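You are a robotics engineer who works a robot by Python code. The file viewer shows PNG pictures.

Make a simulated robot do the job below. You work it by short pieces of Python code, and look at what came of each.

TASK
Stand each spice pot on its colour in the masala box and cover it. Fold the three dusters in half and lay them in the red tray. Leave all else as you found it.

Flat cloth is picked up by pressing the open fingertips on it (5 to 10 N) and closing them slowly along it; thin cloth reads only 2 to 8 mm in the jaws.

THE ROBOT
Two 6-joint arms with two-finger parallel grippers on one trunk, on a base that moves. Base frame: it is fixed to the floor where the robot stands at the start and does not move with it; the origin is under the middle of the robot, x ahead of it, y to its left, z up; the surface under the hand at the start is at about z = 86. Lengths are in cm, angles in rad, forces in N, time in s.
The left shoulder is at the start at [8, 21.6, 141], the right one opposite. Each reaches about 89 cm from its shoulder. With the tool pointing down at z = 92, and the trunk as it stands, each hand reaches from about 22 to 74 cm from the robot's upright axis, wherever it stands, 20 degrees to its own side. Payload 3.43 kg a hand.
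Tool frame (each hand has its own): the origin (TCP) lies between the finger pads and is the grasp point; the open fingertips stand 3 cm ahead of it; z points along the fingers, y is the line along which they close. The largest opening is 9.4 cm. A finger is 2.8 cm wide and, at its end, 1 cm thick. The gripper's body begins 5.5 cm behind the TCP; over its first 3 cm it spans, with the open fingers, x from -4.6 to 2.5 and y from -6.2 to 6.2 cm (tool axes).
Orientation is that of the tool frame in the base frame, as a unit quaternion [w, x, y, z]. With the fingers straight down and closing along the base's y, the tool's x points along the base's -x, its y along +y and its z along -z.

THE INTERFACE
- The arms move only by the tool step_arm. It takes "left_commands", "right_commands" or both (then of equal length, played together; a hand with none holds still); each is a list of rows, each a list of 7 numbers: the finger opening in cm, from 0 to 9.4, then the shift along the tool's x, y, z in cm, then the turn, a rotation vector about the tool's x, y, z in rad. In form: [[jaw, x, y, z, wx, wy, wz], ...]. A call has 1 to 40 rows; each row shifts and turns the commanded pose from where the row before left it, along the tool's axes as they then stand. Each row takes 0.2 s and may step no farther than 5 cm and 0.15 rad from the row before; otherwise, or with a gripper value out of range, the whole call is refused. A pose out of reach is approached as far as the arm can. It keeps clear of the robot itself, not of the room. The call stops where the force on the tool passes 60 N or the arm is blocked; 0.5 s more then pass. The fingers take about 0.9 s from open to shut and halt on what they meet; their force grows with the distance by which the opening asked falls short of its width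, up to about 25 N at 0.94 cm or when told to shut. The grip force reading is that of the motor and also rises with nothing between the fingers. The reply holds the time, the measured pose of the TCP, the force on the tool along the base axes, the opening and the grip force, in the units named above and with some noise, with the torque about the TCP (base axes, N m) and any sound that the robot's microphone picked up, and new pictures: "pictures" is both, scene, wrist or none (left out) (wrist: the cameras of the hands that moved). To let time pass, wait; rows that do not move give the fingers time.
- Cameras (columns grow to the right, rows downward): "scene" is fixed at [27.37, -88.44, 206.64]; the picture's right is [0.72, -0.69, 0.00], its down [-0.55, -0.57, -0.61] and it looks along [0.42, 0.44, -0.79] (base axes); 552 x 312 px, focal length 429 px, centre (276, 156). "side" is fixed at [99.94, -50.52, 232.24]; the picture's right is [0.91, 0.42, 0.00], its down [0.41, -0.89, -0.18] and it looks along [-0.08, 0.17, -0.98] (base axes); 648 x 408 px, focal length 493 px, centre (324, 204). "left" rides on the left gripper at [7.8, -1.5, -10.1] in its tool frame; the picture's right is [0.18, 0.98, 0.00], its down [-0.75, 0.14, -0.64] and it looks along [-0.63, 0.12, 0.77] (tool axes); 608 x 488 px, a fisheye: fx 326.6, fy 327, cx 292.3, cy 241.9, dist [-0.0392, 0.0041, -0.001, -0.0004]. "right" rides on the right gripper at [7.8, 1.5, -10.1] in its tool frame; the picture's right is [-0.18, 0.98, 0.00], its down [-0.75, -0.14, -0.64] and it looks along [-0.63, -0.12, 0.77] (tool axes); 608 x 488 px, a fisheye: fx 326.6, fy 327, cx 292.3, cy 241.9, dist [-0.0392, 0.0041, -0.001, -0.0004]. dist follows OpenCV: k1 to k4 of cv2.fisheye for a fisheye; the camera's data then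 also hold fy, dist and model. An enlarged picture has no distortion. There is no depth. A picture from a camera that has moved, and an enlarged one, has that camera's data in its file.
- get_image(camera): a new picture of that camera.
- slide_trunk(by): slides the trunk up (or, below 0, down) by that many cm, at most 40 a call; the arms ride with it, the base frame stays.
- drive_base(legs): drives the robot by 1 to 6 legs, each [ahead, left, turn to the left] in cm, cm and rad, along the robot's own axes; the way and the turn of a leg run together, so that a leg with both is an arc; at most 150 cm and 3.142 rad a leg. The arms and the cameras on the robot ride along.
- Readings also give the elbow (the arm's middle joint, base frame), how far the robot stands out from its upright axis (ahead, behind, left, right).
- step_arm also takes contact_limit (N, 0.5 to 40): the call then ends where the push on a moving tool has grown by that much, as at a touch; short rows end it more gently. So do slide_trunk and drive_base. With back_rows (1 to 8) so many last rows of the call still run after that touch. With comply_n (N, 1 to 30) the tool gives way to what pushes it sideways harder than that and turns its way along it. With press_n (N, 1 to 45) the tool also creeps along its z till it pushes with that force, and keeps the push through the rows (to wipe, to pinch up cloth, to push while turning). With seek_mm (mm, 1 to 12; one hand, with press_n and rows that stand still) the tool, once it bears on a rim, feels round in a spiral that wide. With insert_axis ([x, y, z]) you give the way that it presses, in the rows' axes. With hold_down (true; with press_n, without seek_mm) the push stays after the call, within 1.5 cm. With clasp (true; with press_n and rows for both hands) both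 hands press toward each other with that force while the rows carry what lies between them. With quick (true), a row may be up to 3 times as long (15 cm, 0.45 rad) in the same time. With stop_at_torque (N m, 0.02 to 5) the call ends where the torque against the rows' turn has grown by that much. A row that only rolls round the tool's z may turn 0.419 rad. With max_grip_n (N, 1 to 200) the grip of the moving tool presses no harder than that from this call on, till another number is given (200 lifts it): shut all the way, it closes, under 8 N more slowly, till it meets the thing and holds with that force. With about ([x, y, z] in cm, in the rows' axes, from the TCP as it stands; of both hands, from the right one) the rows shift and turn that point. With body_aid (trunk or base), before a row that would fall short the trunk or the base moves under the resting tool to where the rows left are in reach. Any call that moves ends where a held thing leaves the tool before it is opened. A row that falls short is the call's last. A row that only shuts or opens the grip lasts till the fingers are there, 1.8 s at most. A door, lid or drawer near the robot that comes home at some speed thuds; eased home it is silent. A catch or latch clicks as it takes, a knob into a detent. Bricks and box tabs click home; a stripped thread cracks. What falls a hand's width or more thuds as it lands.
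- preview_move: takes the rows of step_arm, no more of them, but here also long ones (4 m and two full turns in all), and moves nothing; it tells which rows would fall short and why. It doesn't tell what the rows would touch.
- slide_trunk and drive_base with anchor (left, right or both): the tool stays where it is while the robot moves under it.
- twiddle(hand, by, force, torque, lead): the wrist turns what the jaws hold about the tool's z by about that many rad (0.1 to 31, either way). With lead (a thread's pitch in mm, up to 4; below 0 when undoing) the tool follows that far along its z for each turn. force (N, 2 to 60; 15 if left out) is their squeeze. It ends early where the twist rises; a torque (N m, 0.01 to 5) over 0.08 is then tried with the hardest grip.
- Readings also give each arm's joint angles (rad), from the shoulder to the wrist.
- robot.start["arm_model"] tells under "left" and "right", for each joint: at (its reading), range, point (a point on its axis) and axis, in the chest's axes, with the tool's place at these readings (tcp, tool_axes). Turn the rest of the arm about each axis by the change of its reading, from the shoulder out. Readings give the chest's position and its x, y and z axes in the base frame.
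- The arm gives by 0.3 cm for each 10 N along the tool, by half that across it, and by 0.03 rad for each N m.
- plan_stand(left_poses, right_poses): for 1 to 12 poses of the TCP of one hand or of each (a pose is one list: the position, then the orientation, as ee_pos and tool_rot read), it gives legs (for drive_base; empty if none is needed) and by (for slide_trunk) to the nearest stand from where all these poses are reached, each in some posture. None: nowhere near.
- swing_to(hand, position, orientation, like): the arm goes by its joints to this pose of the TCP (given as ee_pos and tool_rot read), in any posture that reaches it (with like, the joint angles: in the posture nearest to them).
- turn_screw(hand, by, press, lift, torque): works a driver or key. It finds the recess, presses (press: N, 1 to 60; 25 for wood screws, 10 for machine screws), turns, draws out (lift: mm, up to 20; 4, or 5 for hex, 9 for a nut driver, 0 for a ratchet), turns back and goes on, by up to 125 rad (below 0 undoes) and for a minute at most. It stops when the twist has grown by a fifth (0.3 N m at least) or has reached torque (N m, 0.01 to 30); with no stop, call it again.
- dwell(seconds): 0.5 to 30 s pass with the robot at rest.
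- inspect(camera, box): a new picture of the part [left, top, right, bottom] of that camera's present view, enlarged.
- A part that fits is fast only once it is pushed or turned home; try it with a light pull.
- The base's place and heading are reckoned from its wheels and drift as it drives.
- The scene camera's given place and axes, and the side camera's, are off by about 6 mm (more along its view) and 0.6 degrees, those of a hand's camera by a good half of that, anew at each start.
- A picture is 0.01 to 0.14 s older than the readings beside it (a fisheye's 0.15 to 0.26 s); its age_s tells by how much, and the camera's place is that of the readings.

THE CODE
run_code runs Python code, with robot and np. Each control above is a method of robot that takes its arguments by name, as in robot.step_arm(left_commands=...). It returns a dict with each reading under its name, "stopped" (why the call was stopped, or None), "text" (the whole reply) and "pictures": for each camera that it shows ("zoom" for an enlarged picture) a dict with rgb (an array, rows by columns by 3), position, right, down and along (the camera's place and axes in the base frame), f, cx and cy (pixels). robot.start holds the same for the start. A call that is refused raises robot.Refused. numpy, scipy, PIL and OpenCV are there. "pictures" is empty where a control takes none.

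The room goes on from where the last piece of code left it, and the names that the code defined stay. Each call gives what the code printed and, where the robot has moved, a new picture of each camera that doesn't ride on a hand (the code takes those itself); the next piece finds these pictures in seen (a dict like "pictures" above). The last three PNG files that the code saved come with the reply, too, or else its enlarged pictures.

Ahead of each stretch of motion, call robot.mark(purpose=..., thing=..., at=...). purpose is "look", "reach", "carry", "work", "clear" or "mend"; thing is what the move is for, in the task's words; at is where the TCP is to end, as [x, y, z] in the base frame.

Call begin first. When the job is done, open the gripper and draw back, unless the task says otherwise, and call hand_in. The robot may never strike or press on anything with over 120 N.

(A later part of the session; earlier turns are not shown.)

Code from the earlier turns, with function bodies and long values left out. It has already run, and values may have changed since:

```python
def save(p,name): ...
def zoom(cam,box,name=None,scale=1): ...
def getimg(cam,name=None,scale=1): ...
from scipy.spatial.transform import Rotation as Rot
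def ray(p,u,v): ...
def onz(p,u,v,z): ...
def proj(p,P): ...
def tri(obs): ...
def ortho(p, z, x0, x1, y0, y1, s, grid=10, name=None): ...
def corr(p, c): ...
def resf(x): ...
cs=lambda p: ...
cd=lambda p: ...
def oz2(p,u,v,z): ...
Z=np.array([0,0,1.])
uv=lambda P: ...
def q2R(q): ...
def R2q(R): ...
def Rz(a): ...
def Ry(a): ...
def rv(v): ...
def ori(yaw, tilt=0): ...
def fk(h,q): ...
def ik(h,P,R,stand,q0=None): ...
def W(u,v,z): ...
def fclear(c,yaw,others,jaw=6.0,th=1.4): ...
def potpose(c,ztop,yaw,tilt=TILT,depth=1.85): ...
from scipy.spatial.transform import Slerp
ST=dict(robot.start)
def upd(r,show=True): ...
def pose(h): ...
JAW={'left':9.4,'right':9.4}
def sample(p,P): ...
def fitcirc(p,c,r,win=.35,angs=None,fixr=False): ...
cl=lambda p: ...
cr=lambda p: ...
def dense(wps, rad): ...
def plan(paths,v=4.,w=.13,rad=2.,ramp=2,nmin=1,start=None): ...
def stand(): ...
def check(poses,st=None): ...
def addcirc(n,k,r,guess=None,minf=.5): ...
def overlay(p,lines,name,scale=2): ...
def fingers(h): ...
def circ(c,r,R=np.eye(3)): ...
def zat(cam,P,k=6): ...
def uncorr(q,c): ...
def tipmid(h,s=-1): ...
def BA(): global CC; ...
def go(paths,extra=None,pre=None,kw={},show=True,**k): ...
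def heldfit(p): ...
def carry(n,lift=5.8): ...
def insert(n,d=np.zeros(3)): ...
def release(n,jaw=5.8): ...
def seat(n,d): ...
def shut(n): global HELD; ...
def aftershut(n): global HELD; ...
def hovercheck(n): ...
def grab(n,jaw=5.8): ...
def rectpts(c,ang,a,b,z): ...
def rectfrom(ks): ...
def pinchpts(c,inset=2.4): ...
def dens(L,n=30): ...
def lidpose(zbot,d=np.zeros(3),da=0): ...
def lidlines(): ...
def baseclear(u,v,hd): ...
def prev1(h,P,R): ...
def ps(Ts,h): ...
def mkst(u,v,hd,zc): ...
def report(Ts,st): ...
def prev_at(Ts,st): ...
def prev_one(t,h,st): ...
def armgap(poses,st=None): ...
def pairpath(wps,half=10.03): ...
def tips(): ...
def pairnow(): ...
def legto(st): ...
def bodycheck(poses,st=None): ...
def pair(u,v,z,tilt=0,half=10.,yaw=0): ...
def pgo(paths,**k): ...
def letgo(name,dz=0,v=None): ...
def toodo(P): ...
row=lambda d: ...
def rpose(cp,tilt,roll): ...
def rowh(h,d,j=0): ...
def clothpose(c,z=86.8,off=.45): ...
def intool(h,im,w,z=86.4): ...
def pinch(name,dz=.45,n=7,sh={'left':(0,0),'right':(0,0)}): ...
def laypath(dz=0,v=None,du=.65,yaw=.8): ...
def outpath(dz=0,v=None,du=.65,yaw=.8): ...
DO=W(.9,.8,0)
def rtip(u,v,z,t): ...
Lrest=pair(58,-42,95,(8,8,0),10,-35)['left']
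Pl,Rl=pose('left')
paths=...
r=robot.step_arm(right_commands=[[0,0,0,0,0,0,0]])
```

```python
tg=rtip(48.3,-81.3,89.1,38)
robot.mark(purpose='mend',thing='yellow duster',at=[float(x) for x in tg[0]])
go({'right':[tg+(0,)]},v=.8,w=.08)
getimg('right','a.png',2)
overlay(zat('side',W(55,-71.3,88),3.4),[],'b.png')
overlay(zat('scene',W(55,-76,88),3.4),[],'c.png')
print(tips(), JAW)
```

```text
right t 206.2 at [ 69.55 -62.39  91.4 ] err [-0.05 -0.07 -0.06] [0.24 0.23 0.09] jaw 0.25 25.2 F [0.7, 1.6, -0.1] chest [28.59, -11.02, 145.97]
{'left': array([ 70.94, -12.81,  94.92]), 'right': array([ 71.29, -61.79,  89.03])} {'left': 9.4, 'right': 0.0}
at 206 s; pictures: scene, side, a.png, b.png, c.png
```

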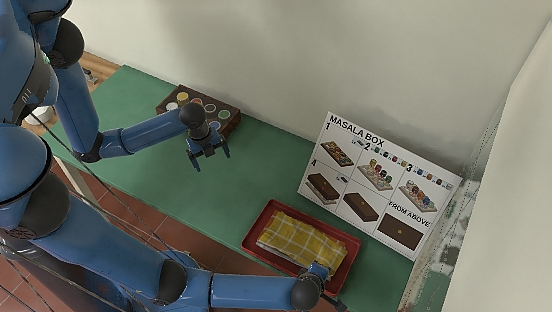

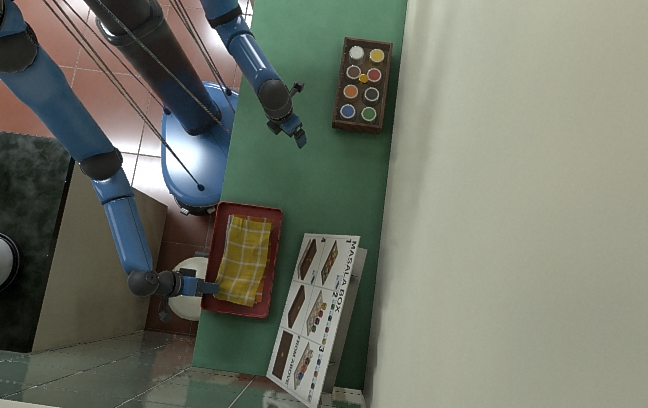

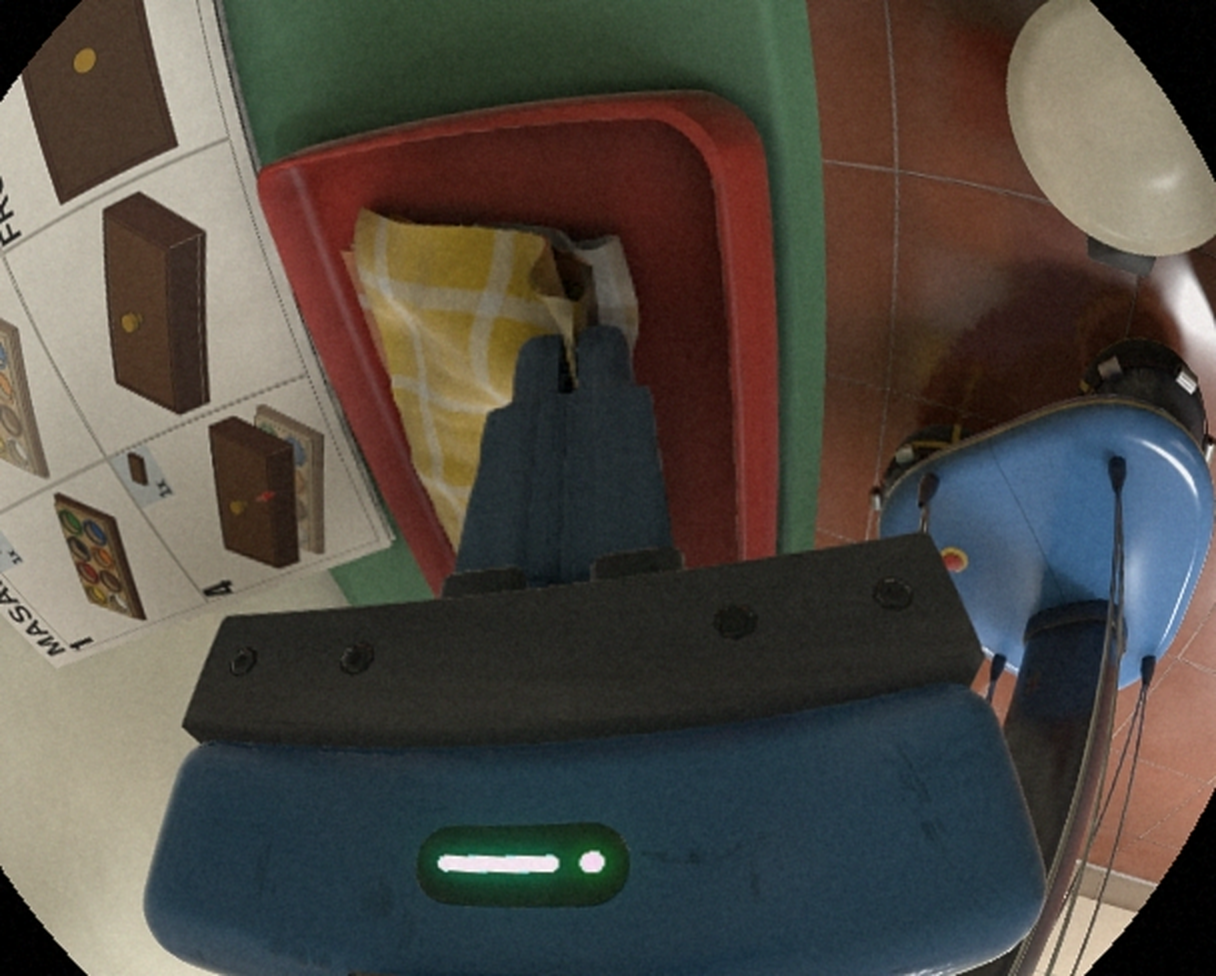

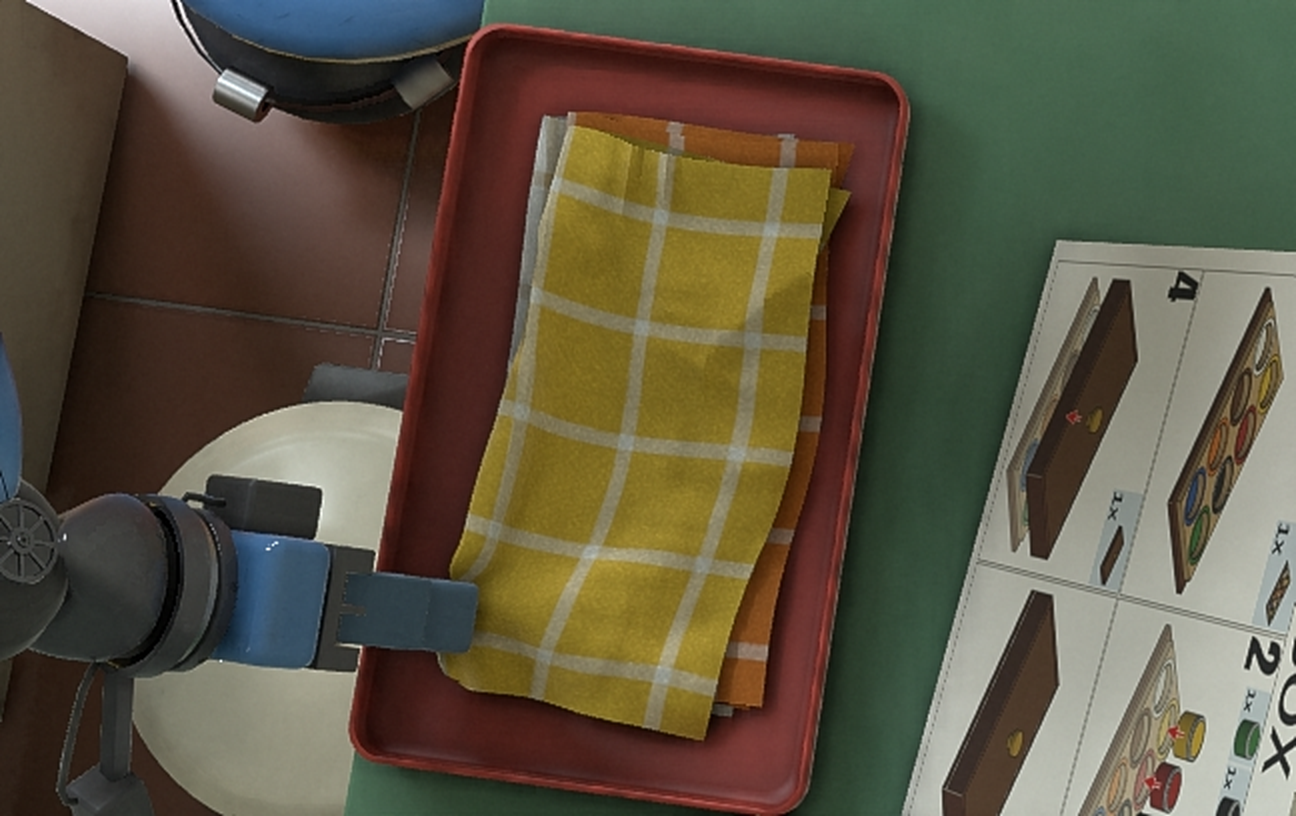

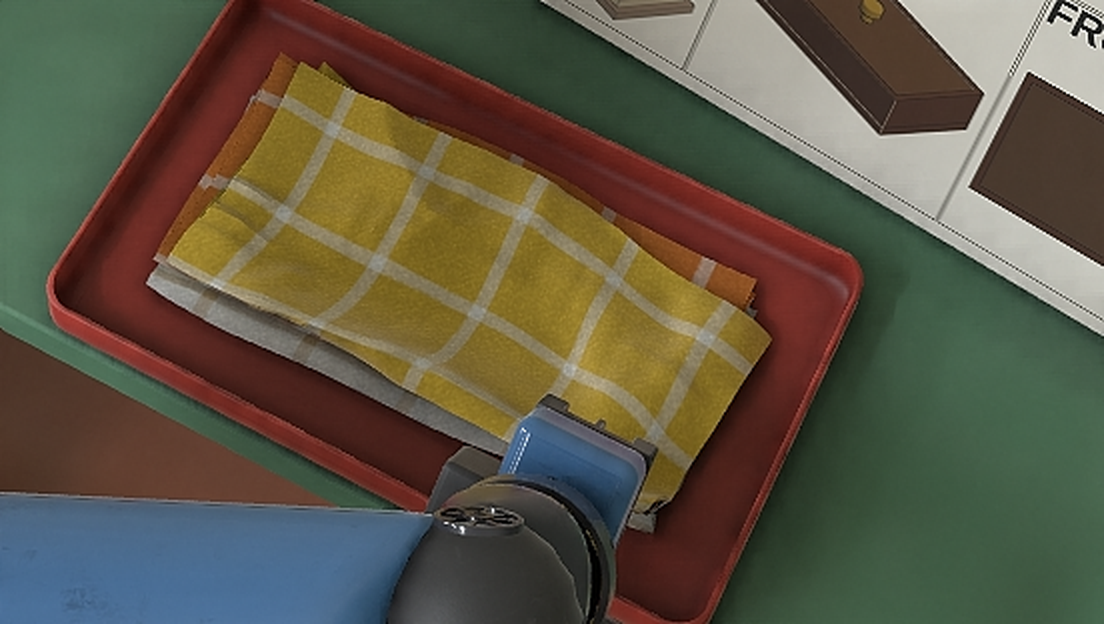

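```python
zoom('right',[150,70,340,220],'a.png',2)
overlay(zat('side',W(56,-81,88),6),[],'b.png')
overlay(zat('scene',W(56,-81,88),6),[],'c.png')
```

```text
at 206 s; pictures: a.png, b.png, c.png
```

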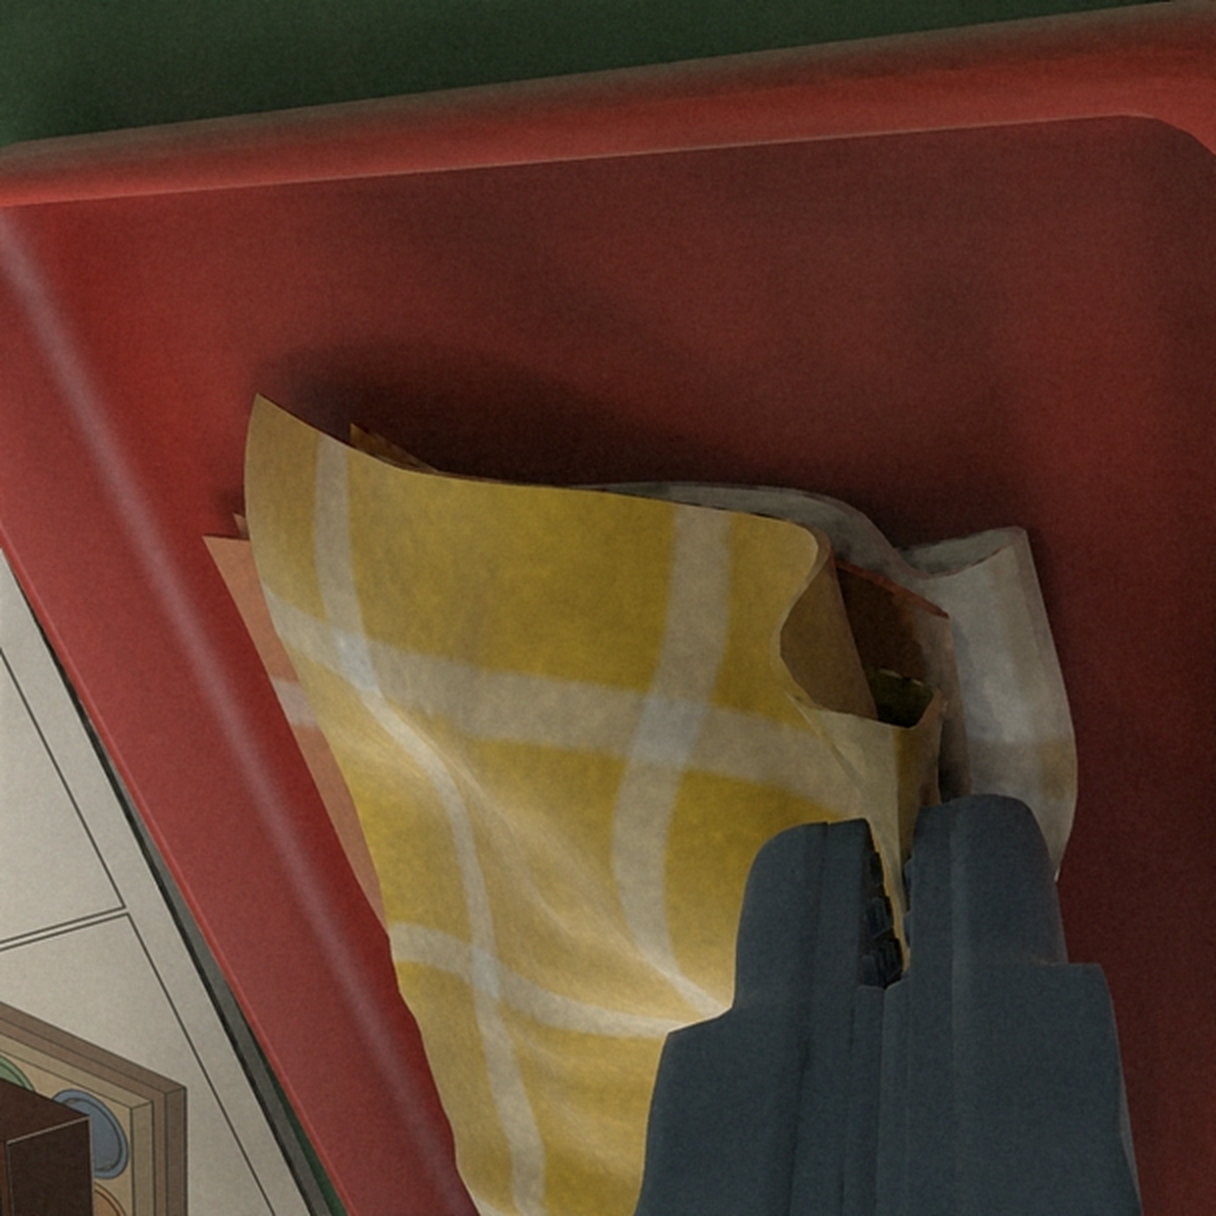

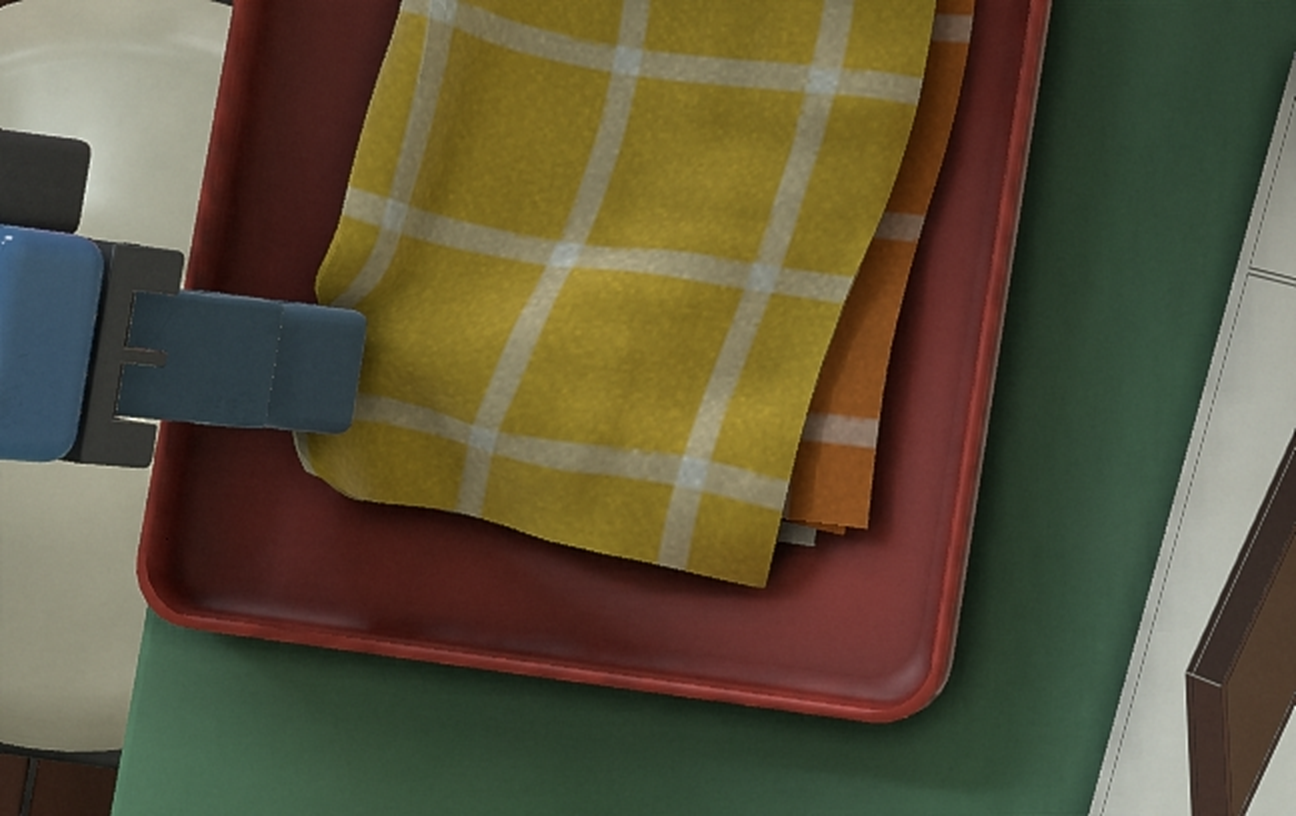

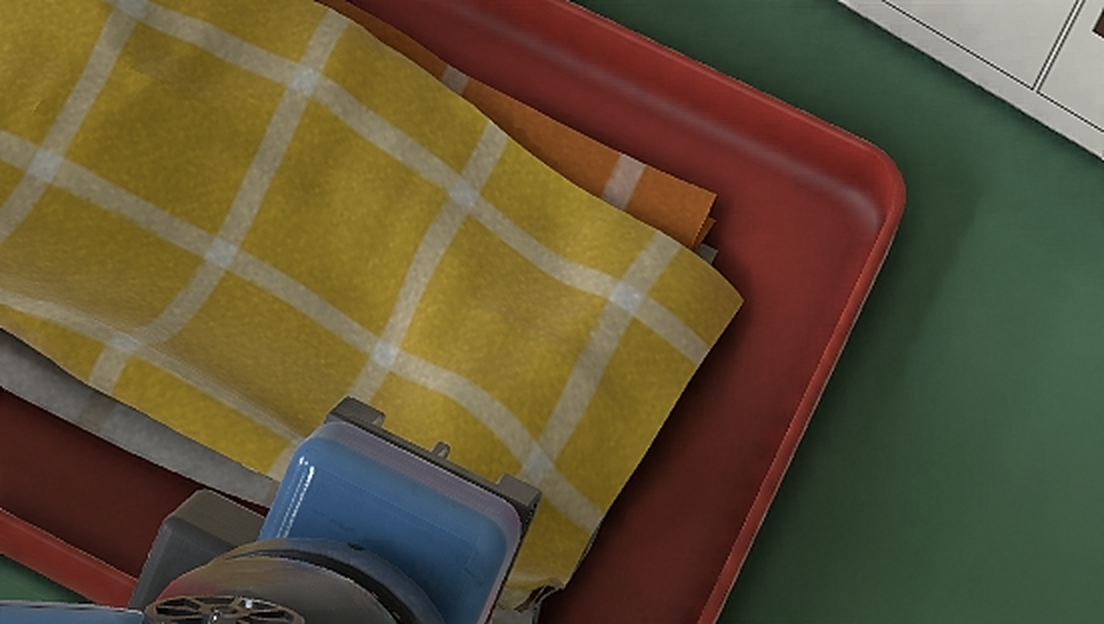

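```python
p=robot.inspect(camera='right',box=[150,70,340,220])['pictures']['zoom']
print(p['rgb'].shape,p['f'],p['cx'],p['cy'])
def hit(p,x,y,z):
    d=np.array(p['along'])+np.array(p['right'])*(x-p['cx'])/p['f']+np.array(p['down'])*(y-p['cy'])/p['f']
    o=np.array(p['position']); t=(z-o[2])/d[2]; return o+t*d
for z in (87.0,87.5,88.0):
    print(z,[np.round(uv(hit(p,x/2,y/2,z)),2) for x,y in [(258,393),(352,425),(203,536),(234,514),(1025,528)]])
print(DO)
```

```text
(608, 608, 3) 871.8 464.1 613.3
87.0 [array([ 59.29, -84.19]), array([ 57.72, -83.91]), array([ 61.83, -82.4 ]), array([ 60.87, -82.74]), array([ 48.87, -83.48])]
87.5 [array([ 58.44, -84.38]), array([ 56.94, -84.12]), array([ 60.87, -82.67]), array([ 59.96, -83.  ]), array([ 48.48, -83.7 ])]
88.0 [array([ 57.59, -84.57]), array([ 56.16, -84.32]), array([ 59.91, -82.94]), array([ 59.04, -83.25]), array([ 48.09, -83.92])]
[0.61 1.04 0.  ]
at 206 s; pictures: 393_zoom.png
```

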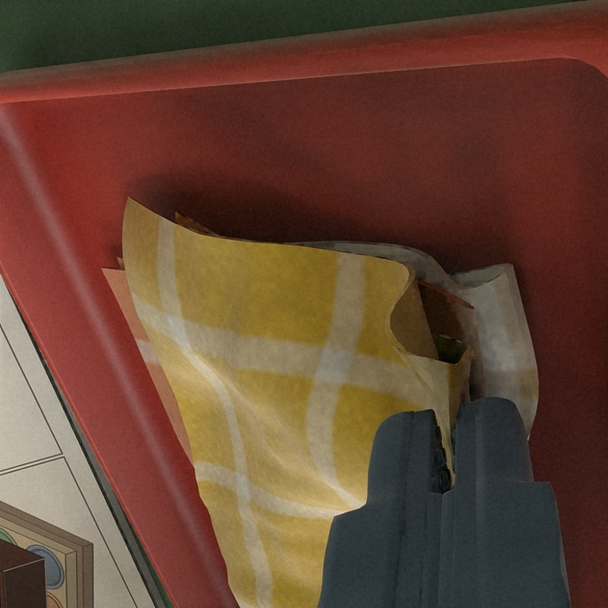

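```python
tg=rtip(46.4,-81.3,93.0,34)
robot.mark(purpose='clear',thing='yellow duster',at=[float(x) for x in tg[0]])
JAW['right']=2.2
go({'right':[tg+(2.2,)]},pre=[2.2],v=1.2,w=.08)
getimg('right','a.png',2)
overlay(zat('side',W(55,-71.3,88),3.4),[],'b.png')
overlay(zat('scene',W(55,-76,88),3.4),[],'c.png')
print(tips(), JAW)
```

```text
right t 208.5 at [ 67.95 -62.79  95.48] err [ 0.    0.05 -0.01] [-0.38 -0.23 -0.  ] jaw 2.24 0.0 F [0.5, 0.1, -1.4] chest [28.61, -11.03, 145.96]
{'left': array([ 70.96, -12.82,  94.92]), 'right': array([ 69.55, -62.27,  93.  ])} {'left': 9.4, 'right': 2.2}
at 209 s; pictures: scene, side, a.png, b.png, c.png
```

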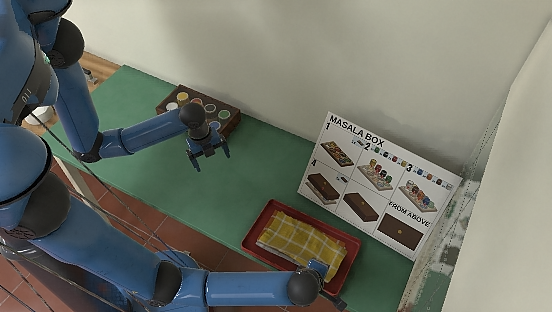

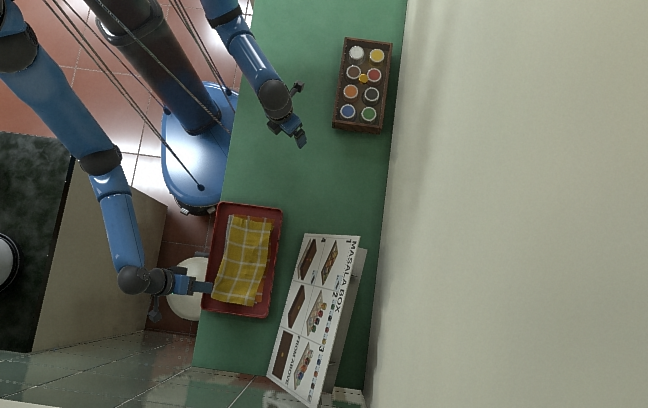

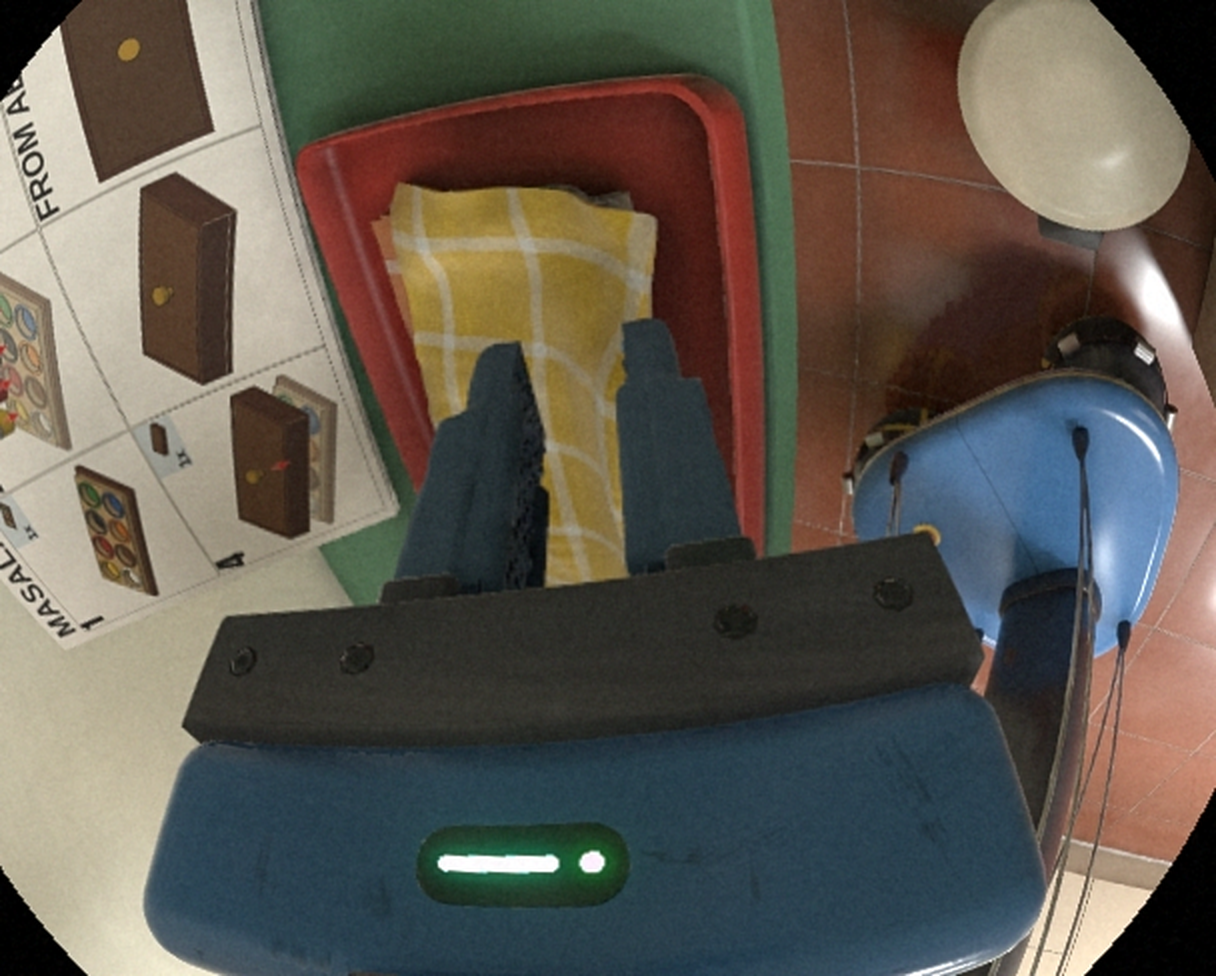

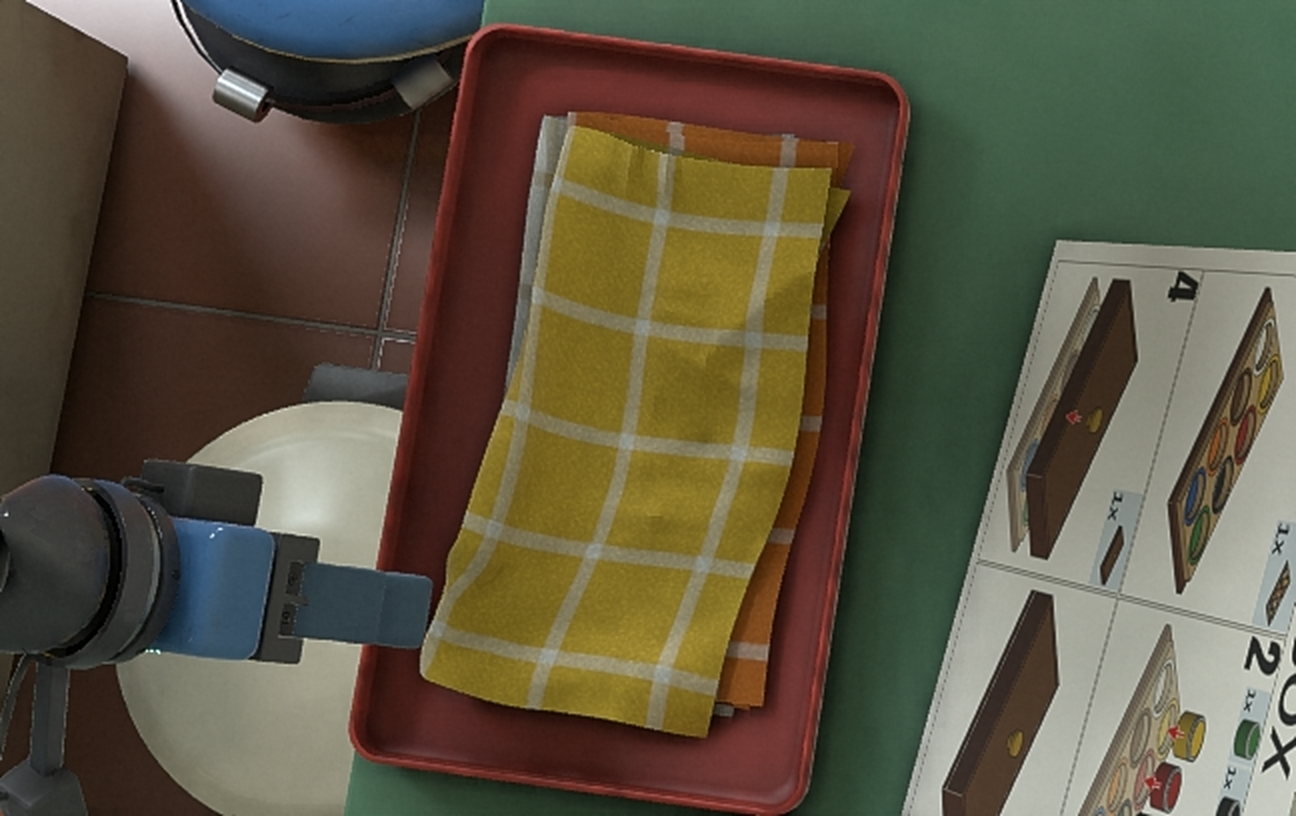

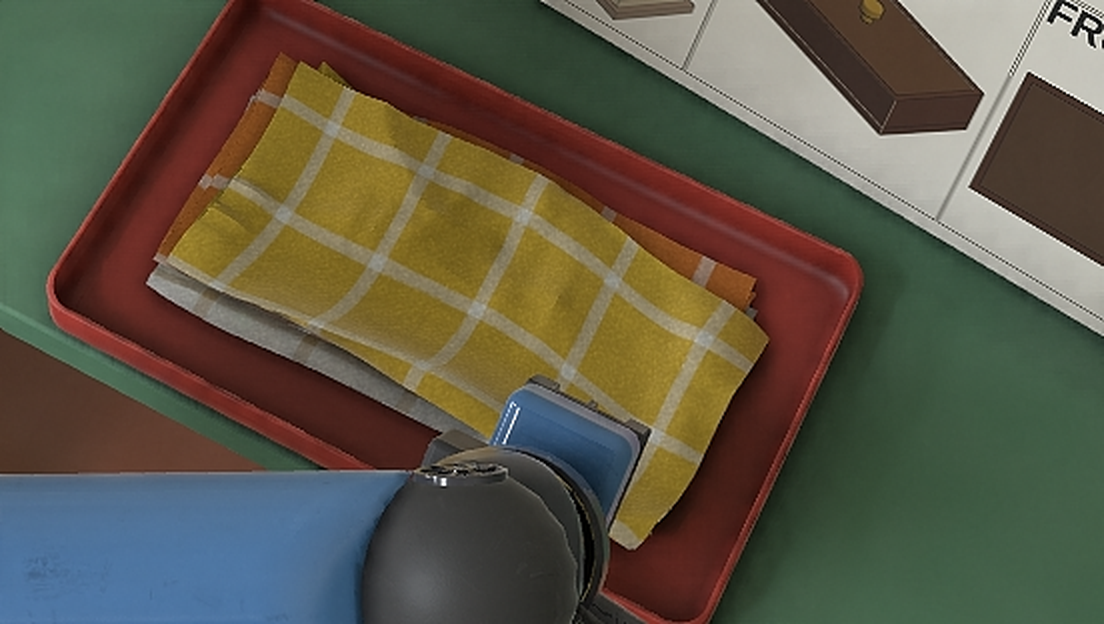

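```python
zoom('right',[170,60,350,200],'a.png',2)
import inspect as _i
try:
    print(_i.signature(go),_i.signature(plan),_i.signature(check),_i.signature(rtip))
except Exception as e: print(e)
print(ST.get('right_joint angles'), ST.get('right_elbow'))
print([k for k in ST.keys()])
```

```text
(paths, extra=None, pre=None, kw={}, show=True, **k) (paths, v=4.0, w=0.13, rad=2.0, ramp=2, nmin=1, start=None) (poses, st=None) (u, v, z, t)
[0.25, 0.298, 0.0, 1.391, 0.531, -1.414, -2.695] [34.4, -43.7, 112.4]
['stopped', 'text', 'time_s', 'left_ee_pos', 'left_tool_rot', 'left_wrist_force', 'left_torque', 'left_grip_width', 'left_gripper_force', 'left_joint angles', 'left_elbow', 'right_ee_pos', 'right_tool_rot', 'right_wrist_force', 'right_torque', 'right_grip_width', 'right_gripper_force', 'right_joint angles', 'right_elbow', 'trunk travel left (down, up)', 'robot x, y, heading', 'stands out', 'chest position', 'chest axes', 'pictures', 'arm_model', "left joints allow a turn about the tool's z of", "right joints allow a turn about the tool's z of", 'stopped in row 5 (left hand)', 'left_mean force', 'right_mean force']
at 209 s; pictures: a.png
```

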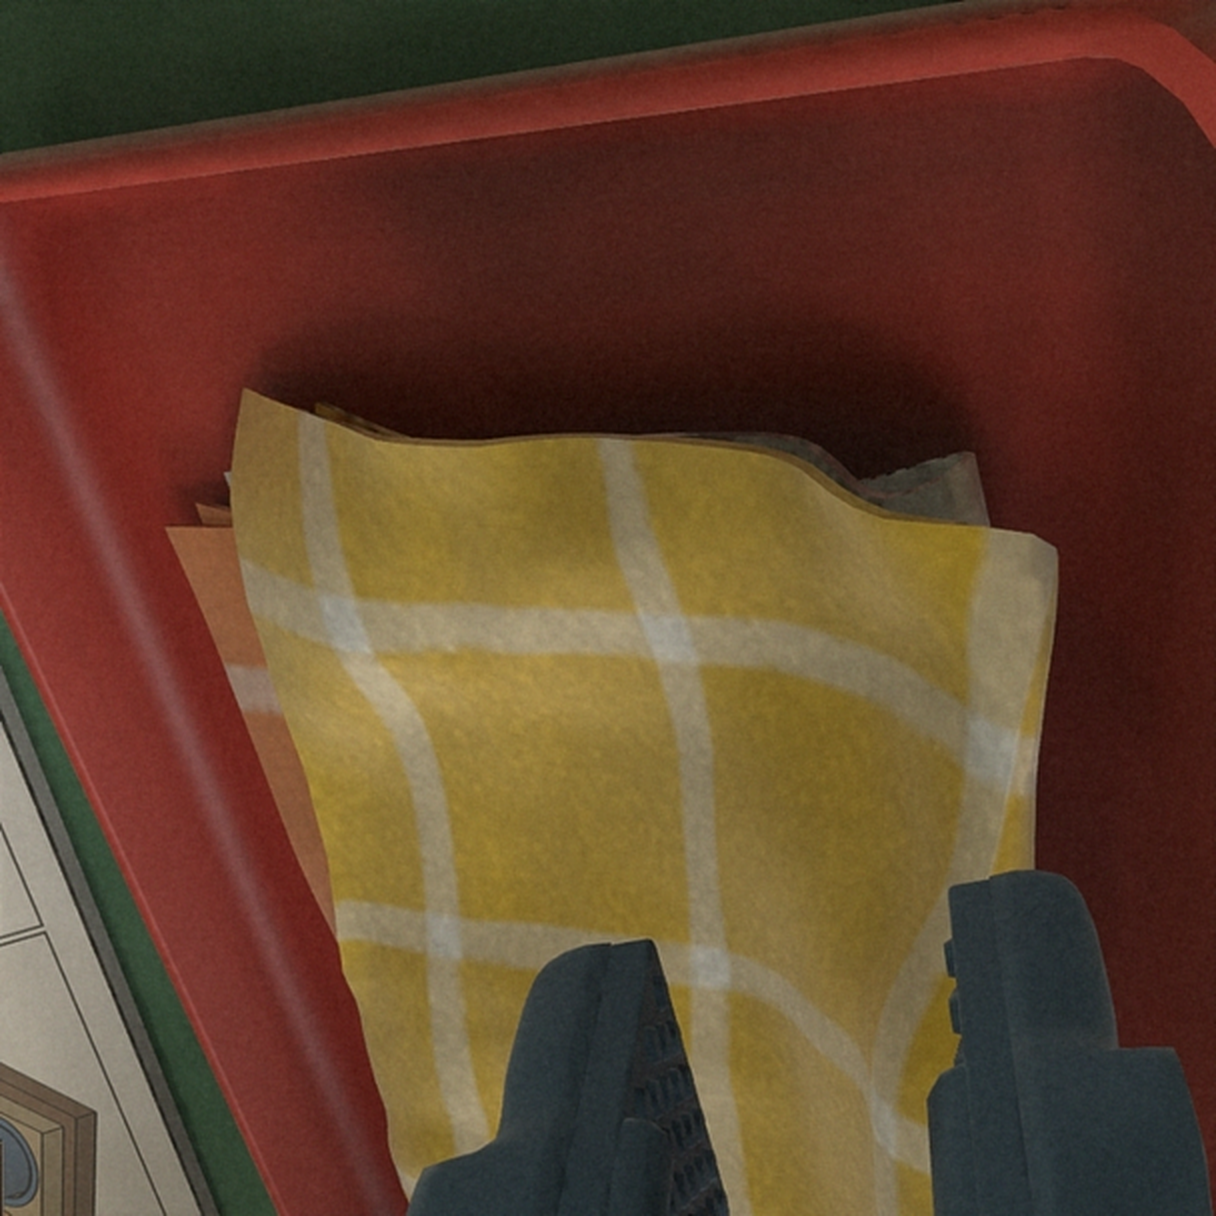

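```python
tg=rtip(44.5,-78,106,34)
robot.mark(purpose='clear',thing='yellow duster',at=[float(x) for x in tg[0]])
go({'right':[tg+(9.4,)]},v=3,w=.1)
overlay(zat('side',W(55,-71.3,88),3.4),[],'a.png')
zoom('side',[310,25,420,145],'b.png',2)
zoom('scene',[140,70,260,150],'c.png',2)
print(tips(), JAW, ST['stopped'])
```

```text
right t 210.9 at [ 65.19 -60.41 108.42] err [ 0.06 -0.13 -0.07] [0.35 0.02 0.33] jaw 9.37 0.0 F [0.0, 0.0, -0.3] chest [28.61, -11.03, 145.96]
{'left': array([ 70.95, -12.82,  94.92]), 'right': array([ 66.78, -59.85, 105.94])} {'left': 9.4, 'right': 9.4} None
at 211 s; pictures: scene, side, a.png, b.png, c.png
```

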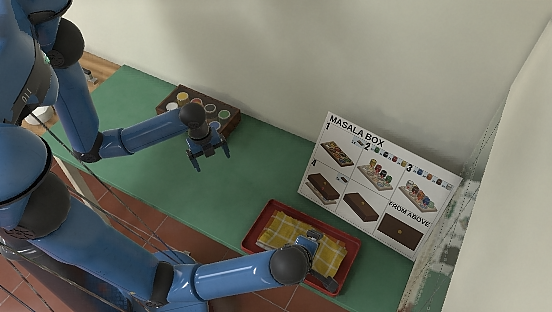

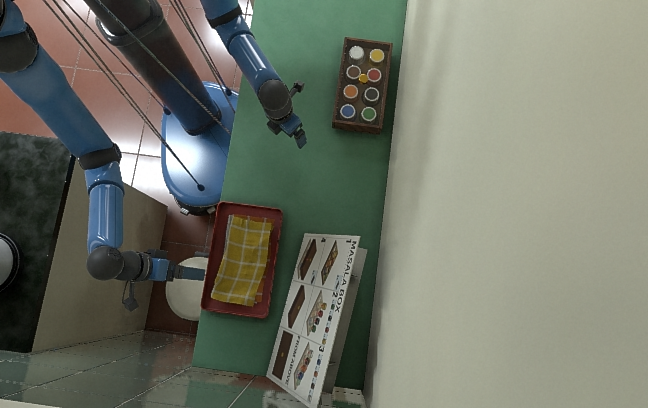

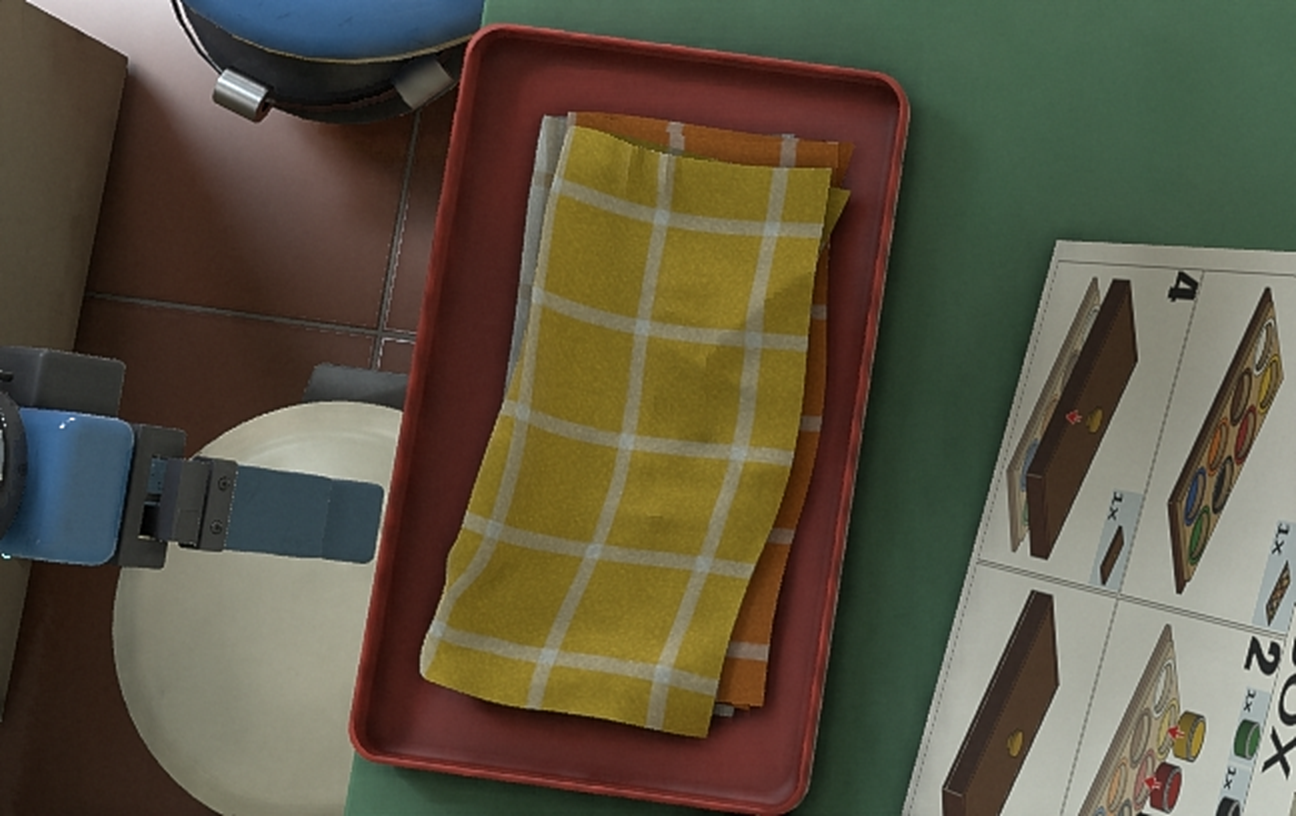

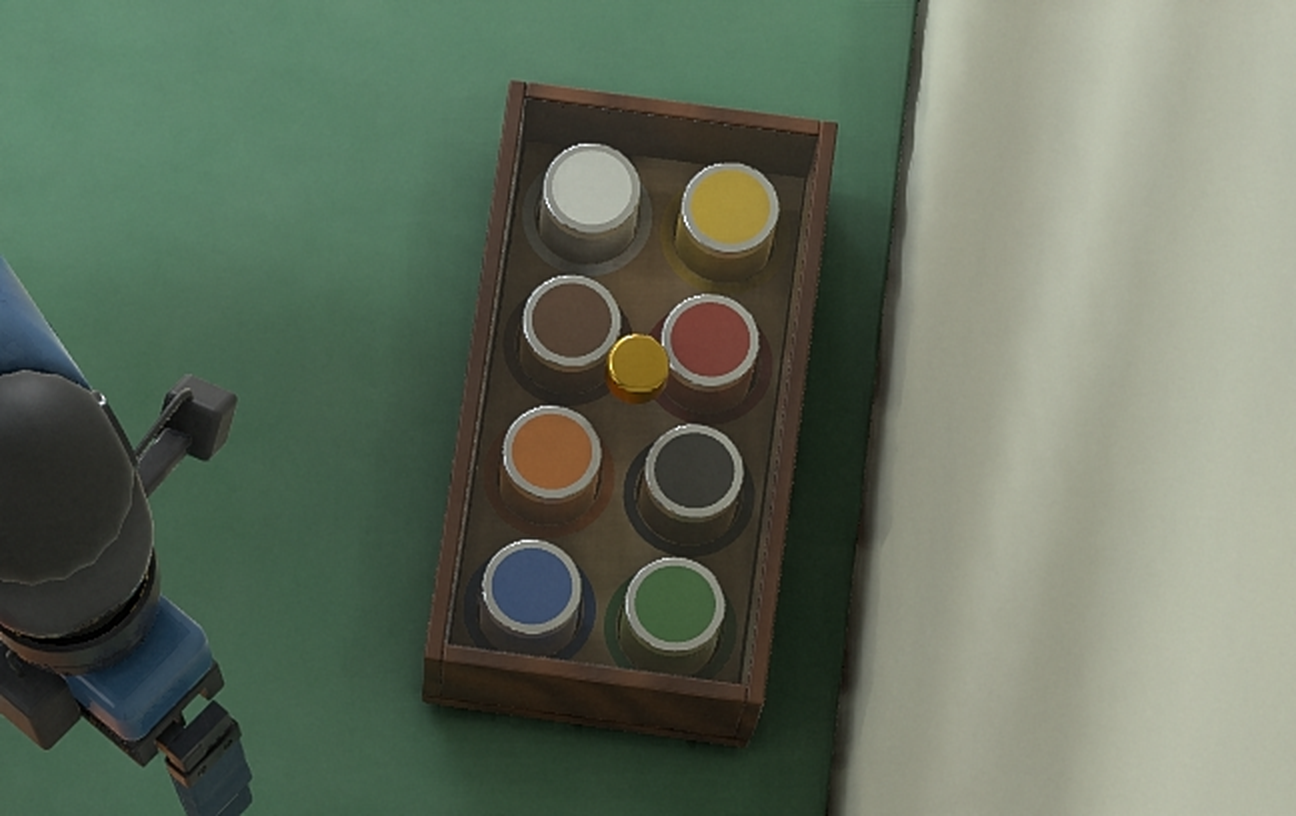

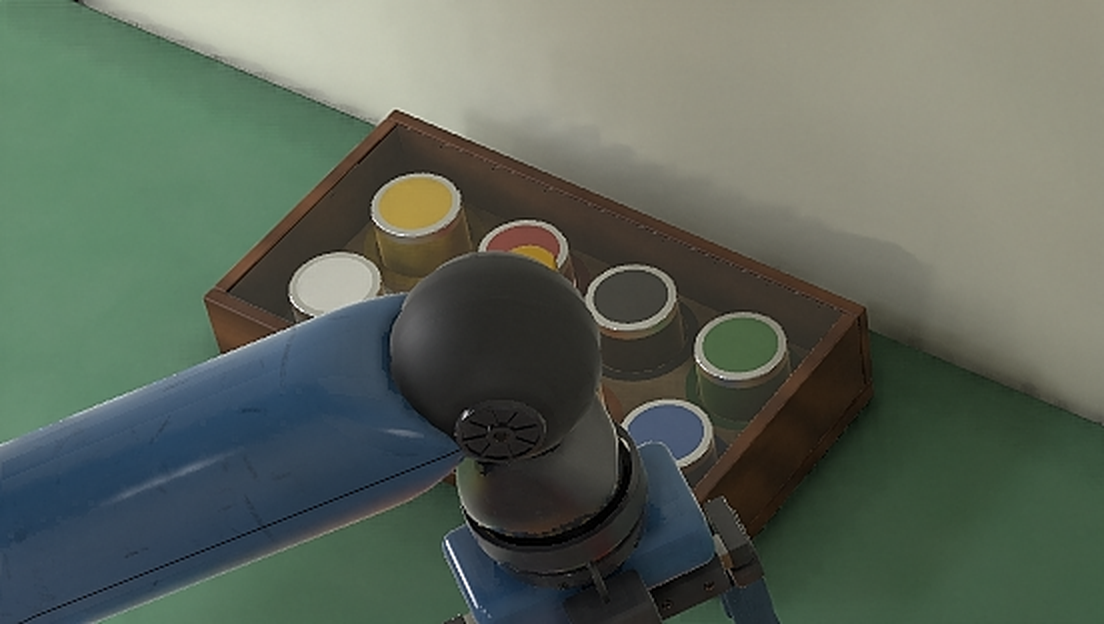

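Request:
hand_in()

```text
Handed in.
```

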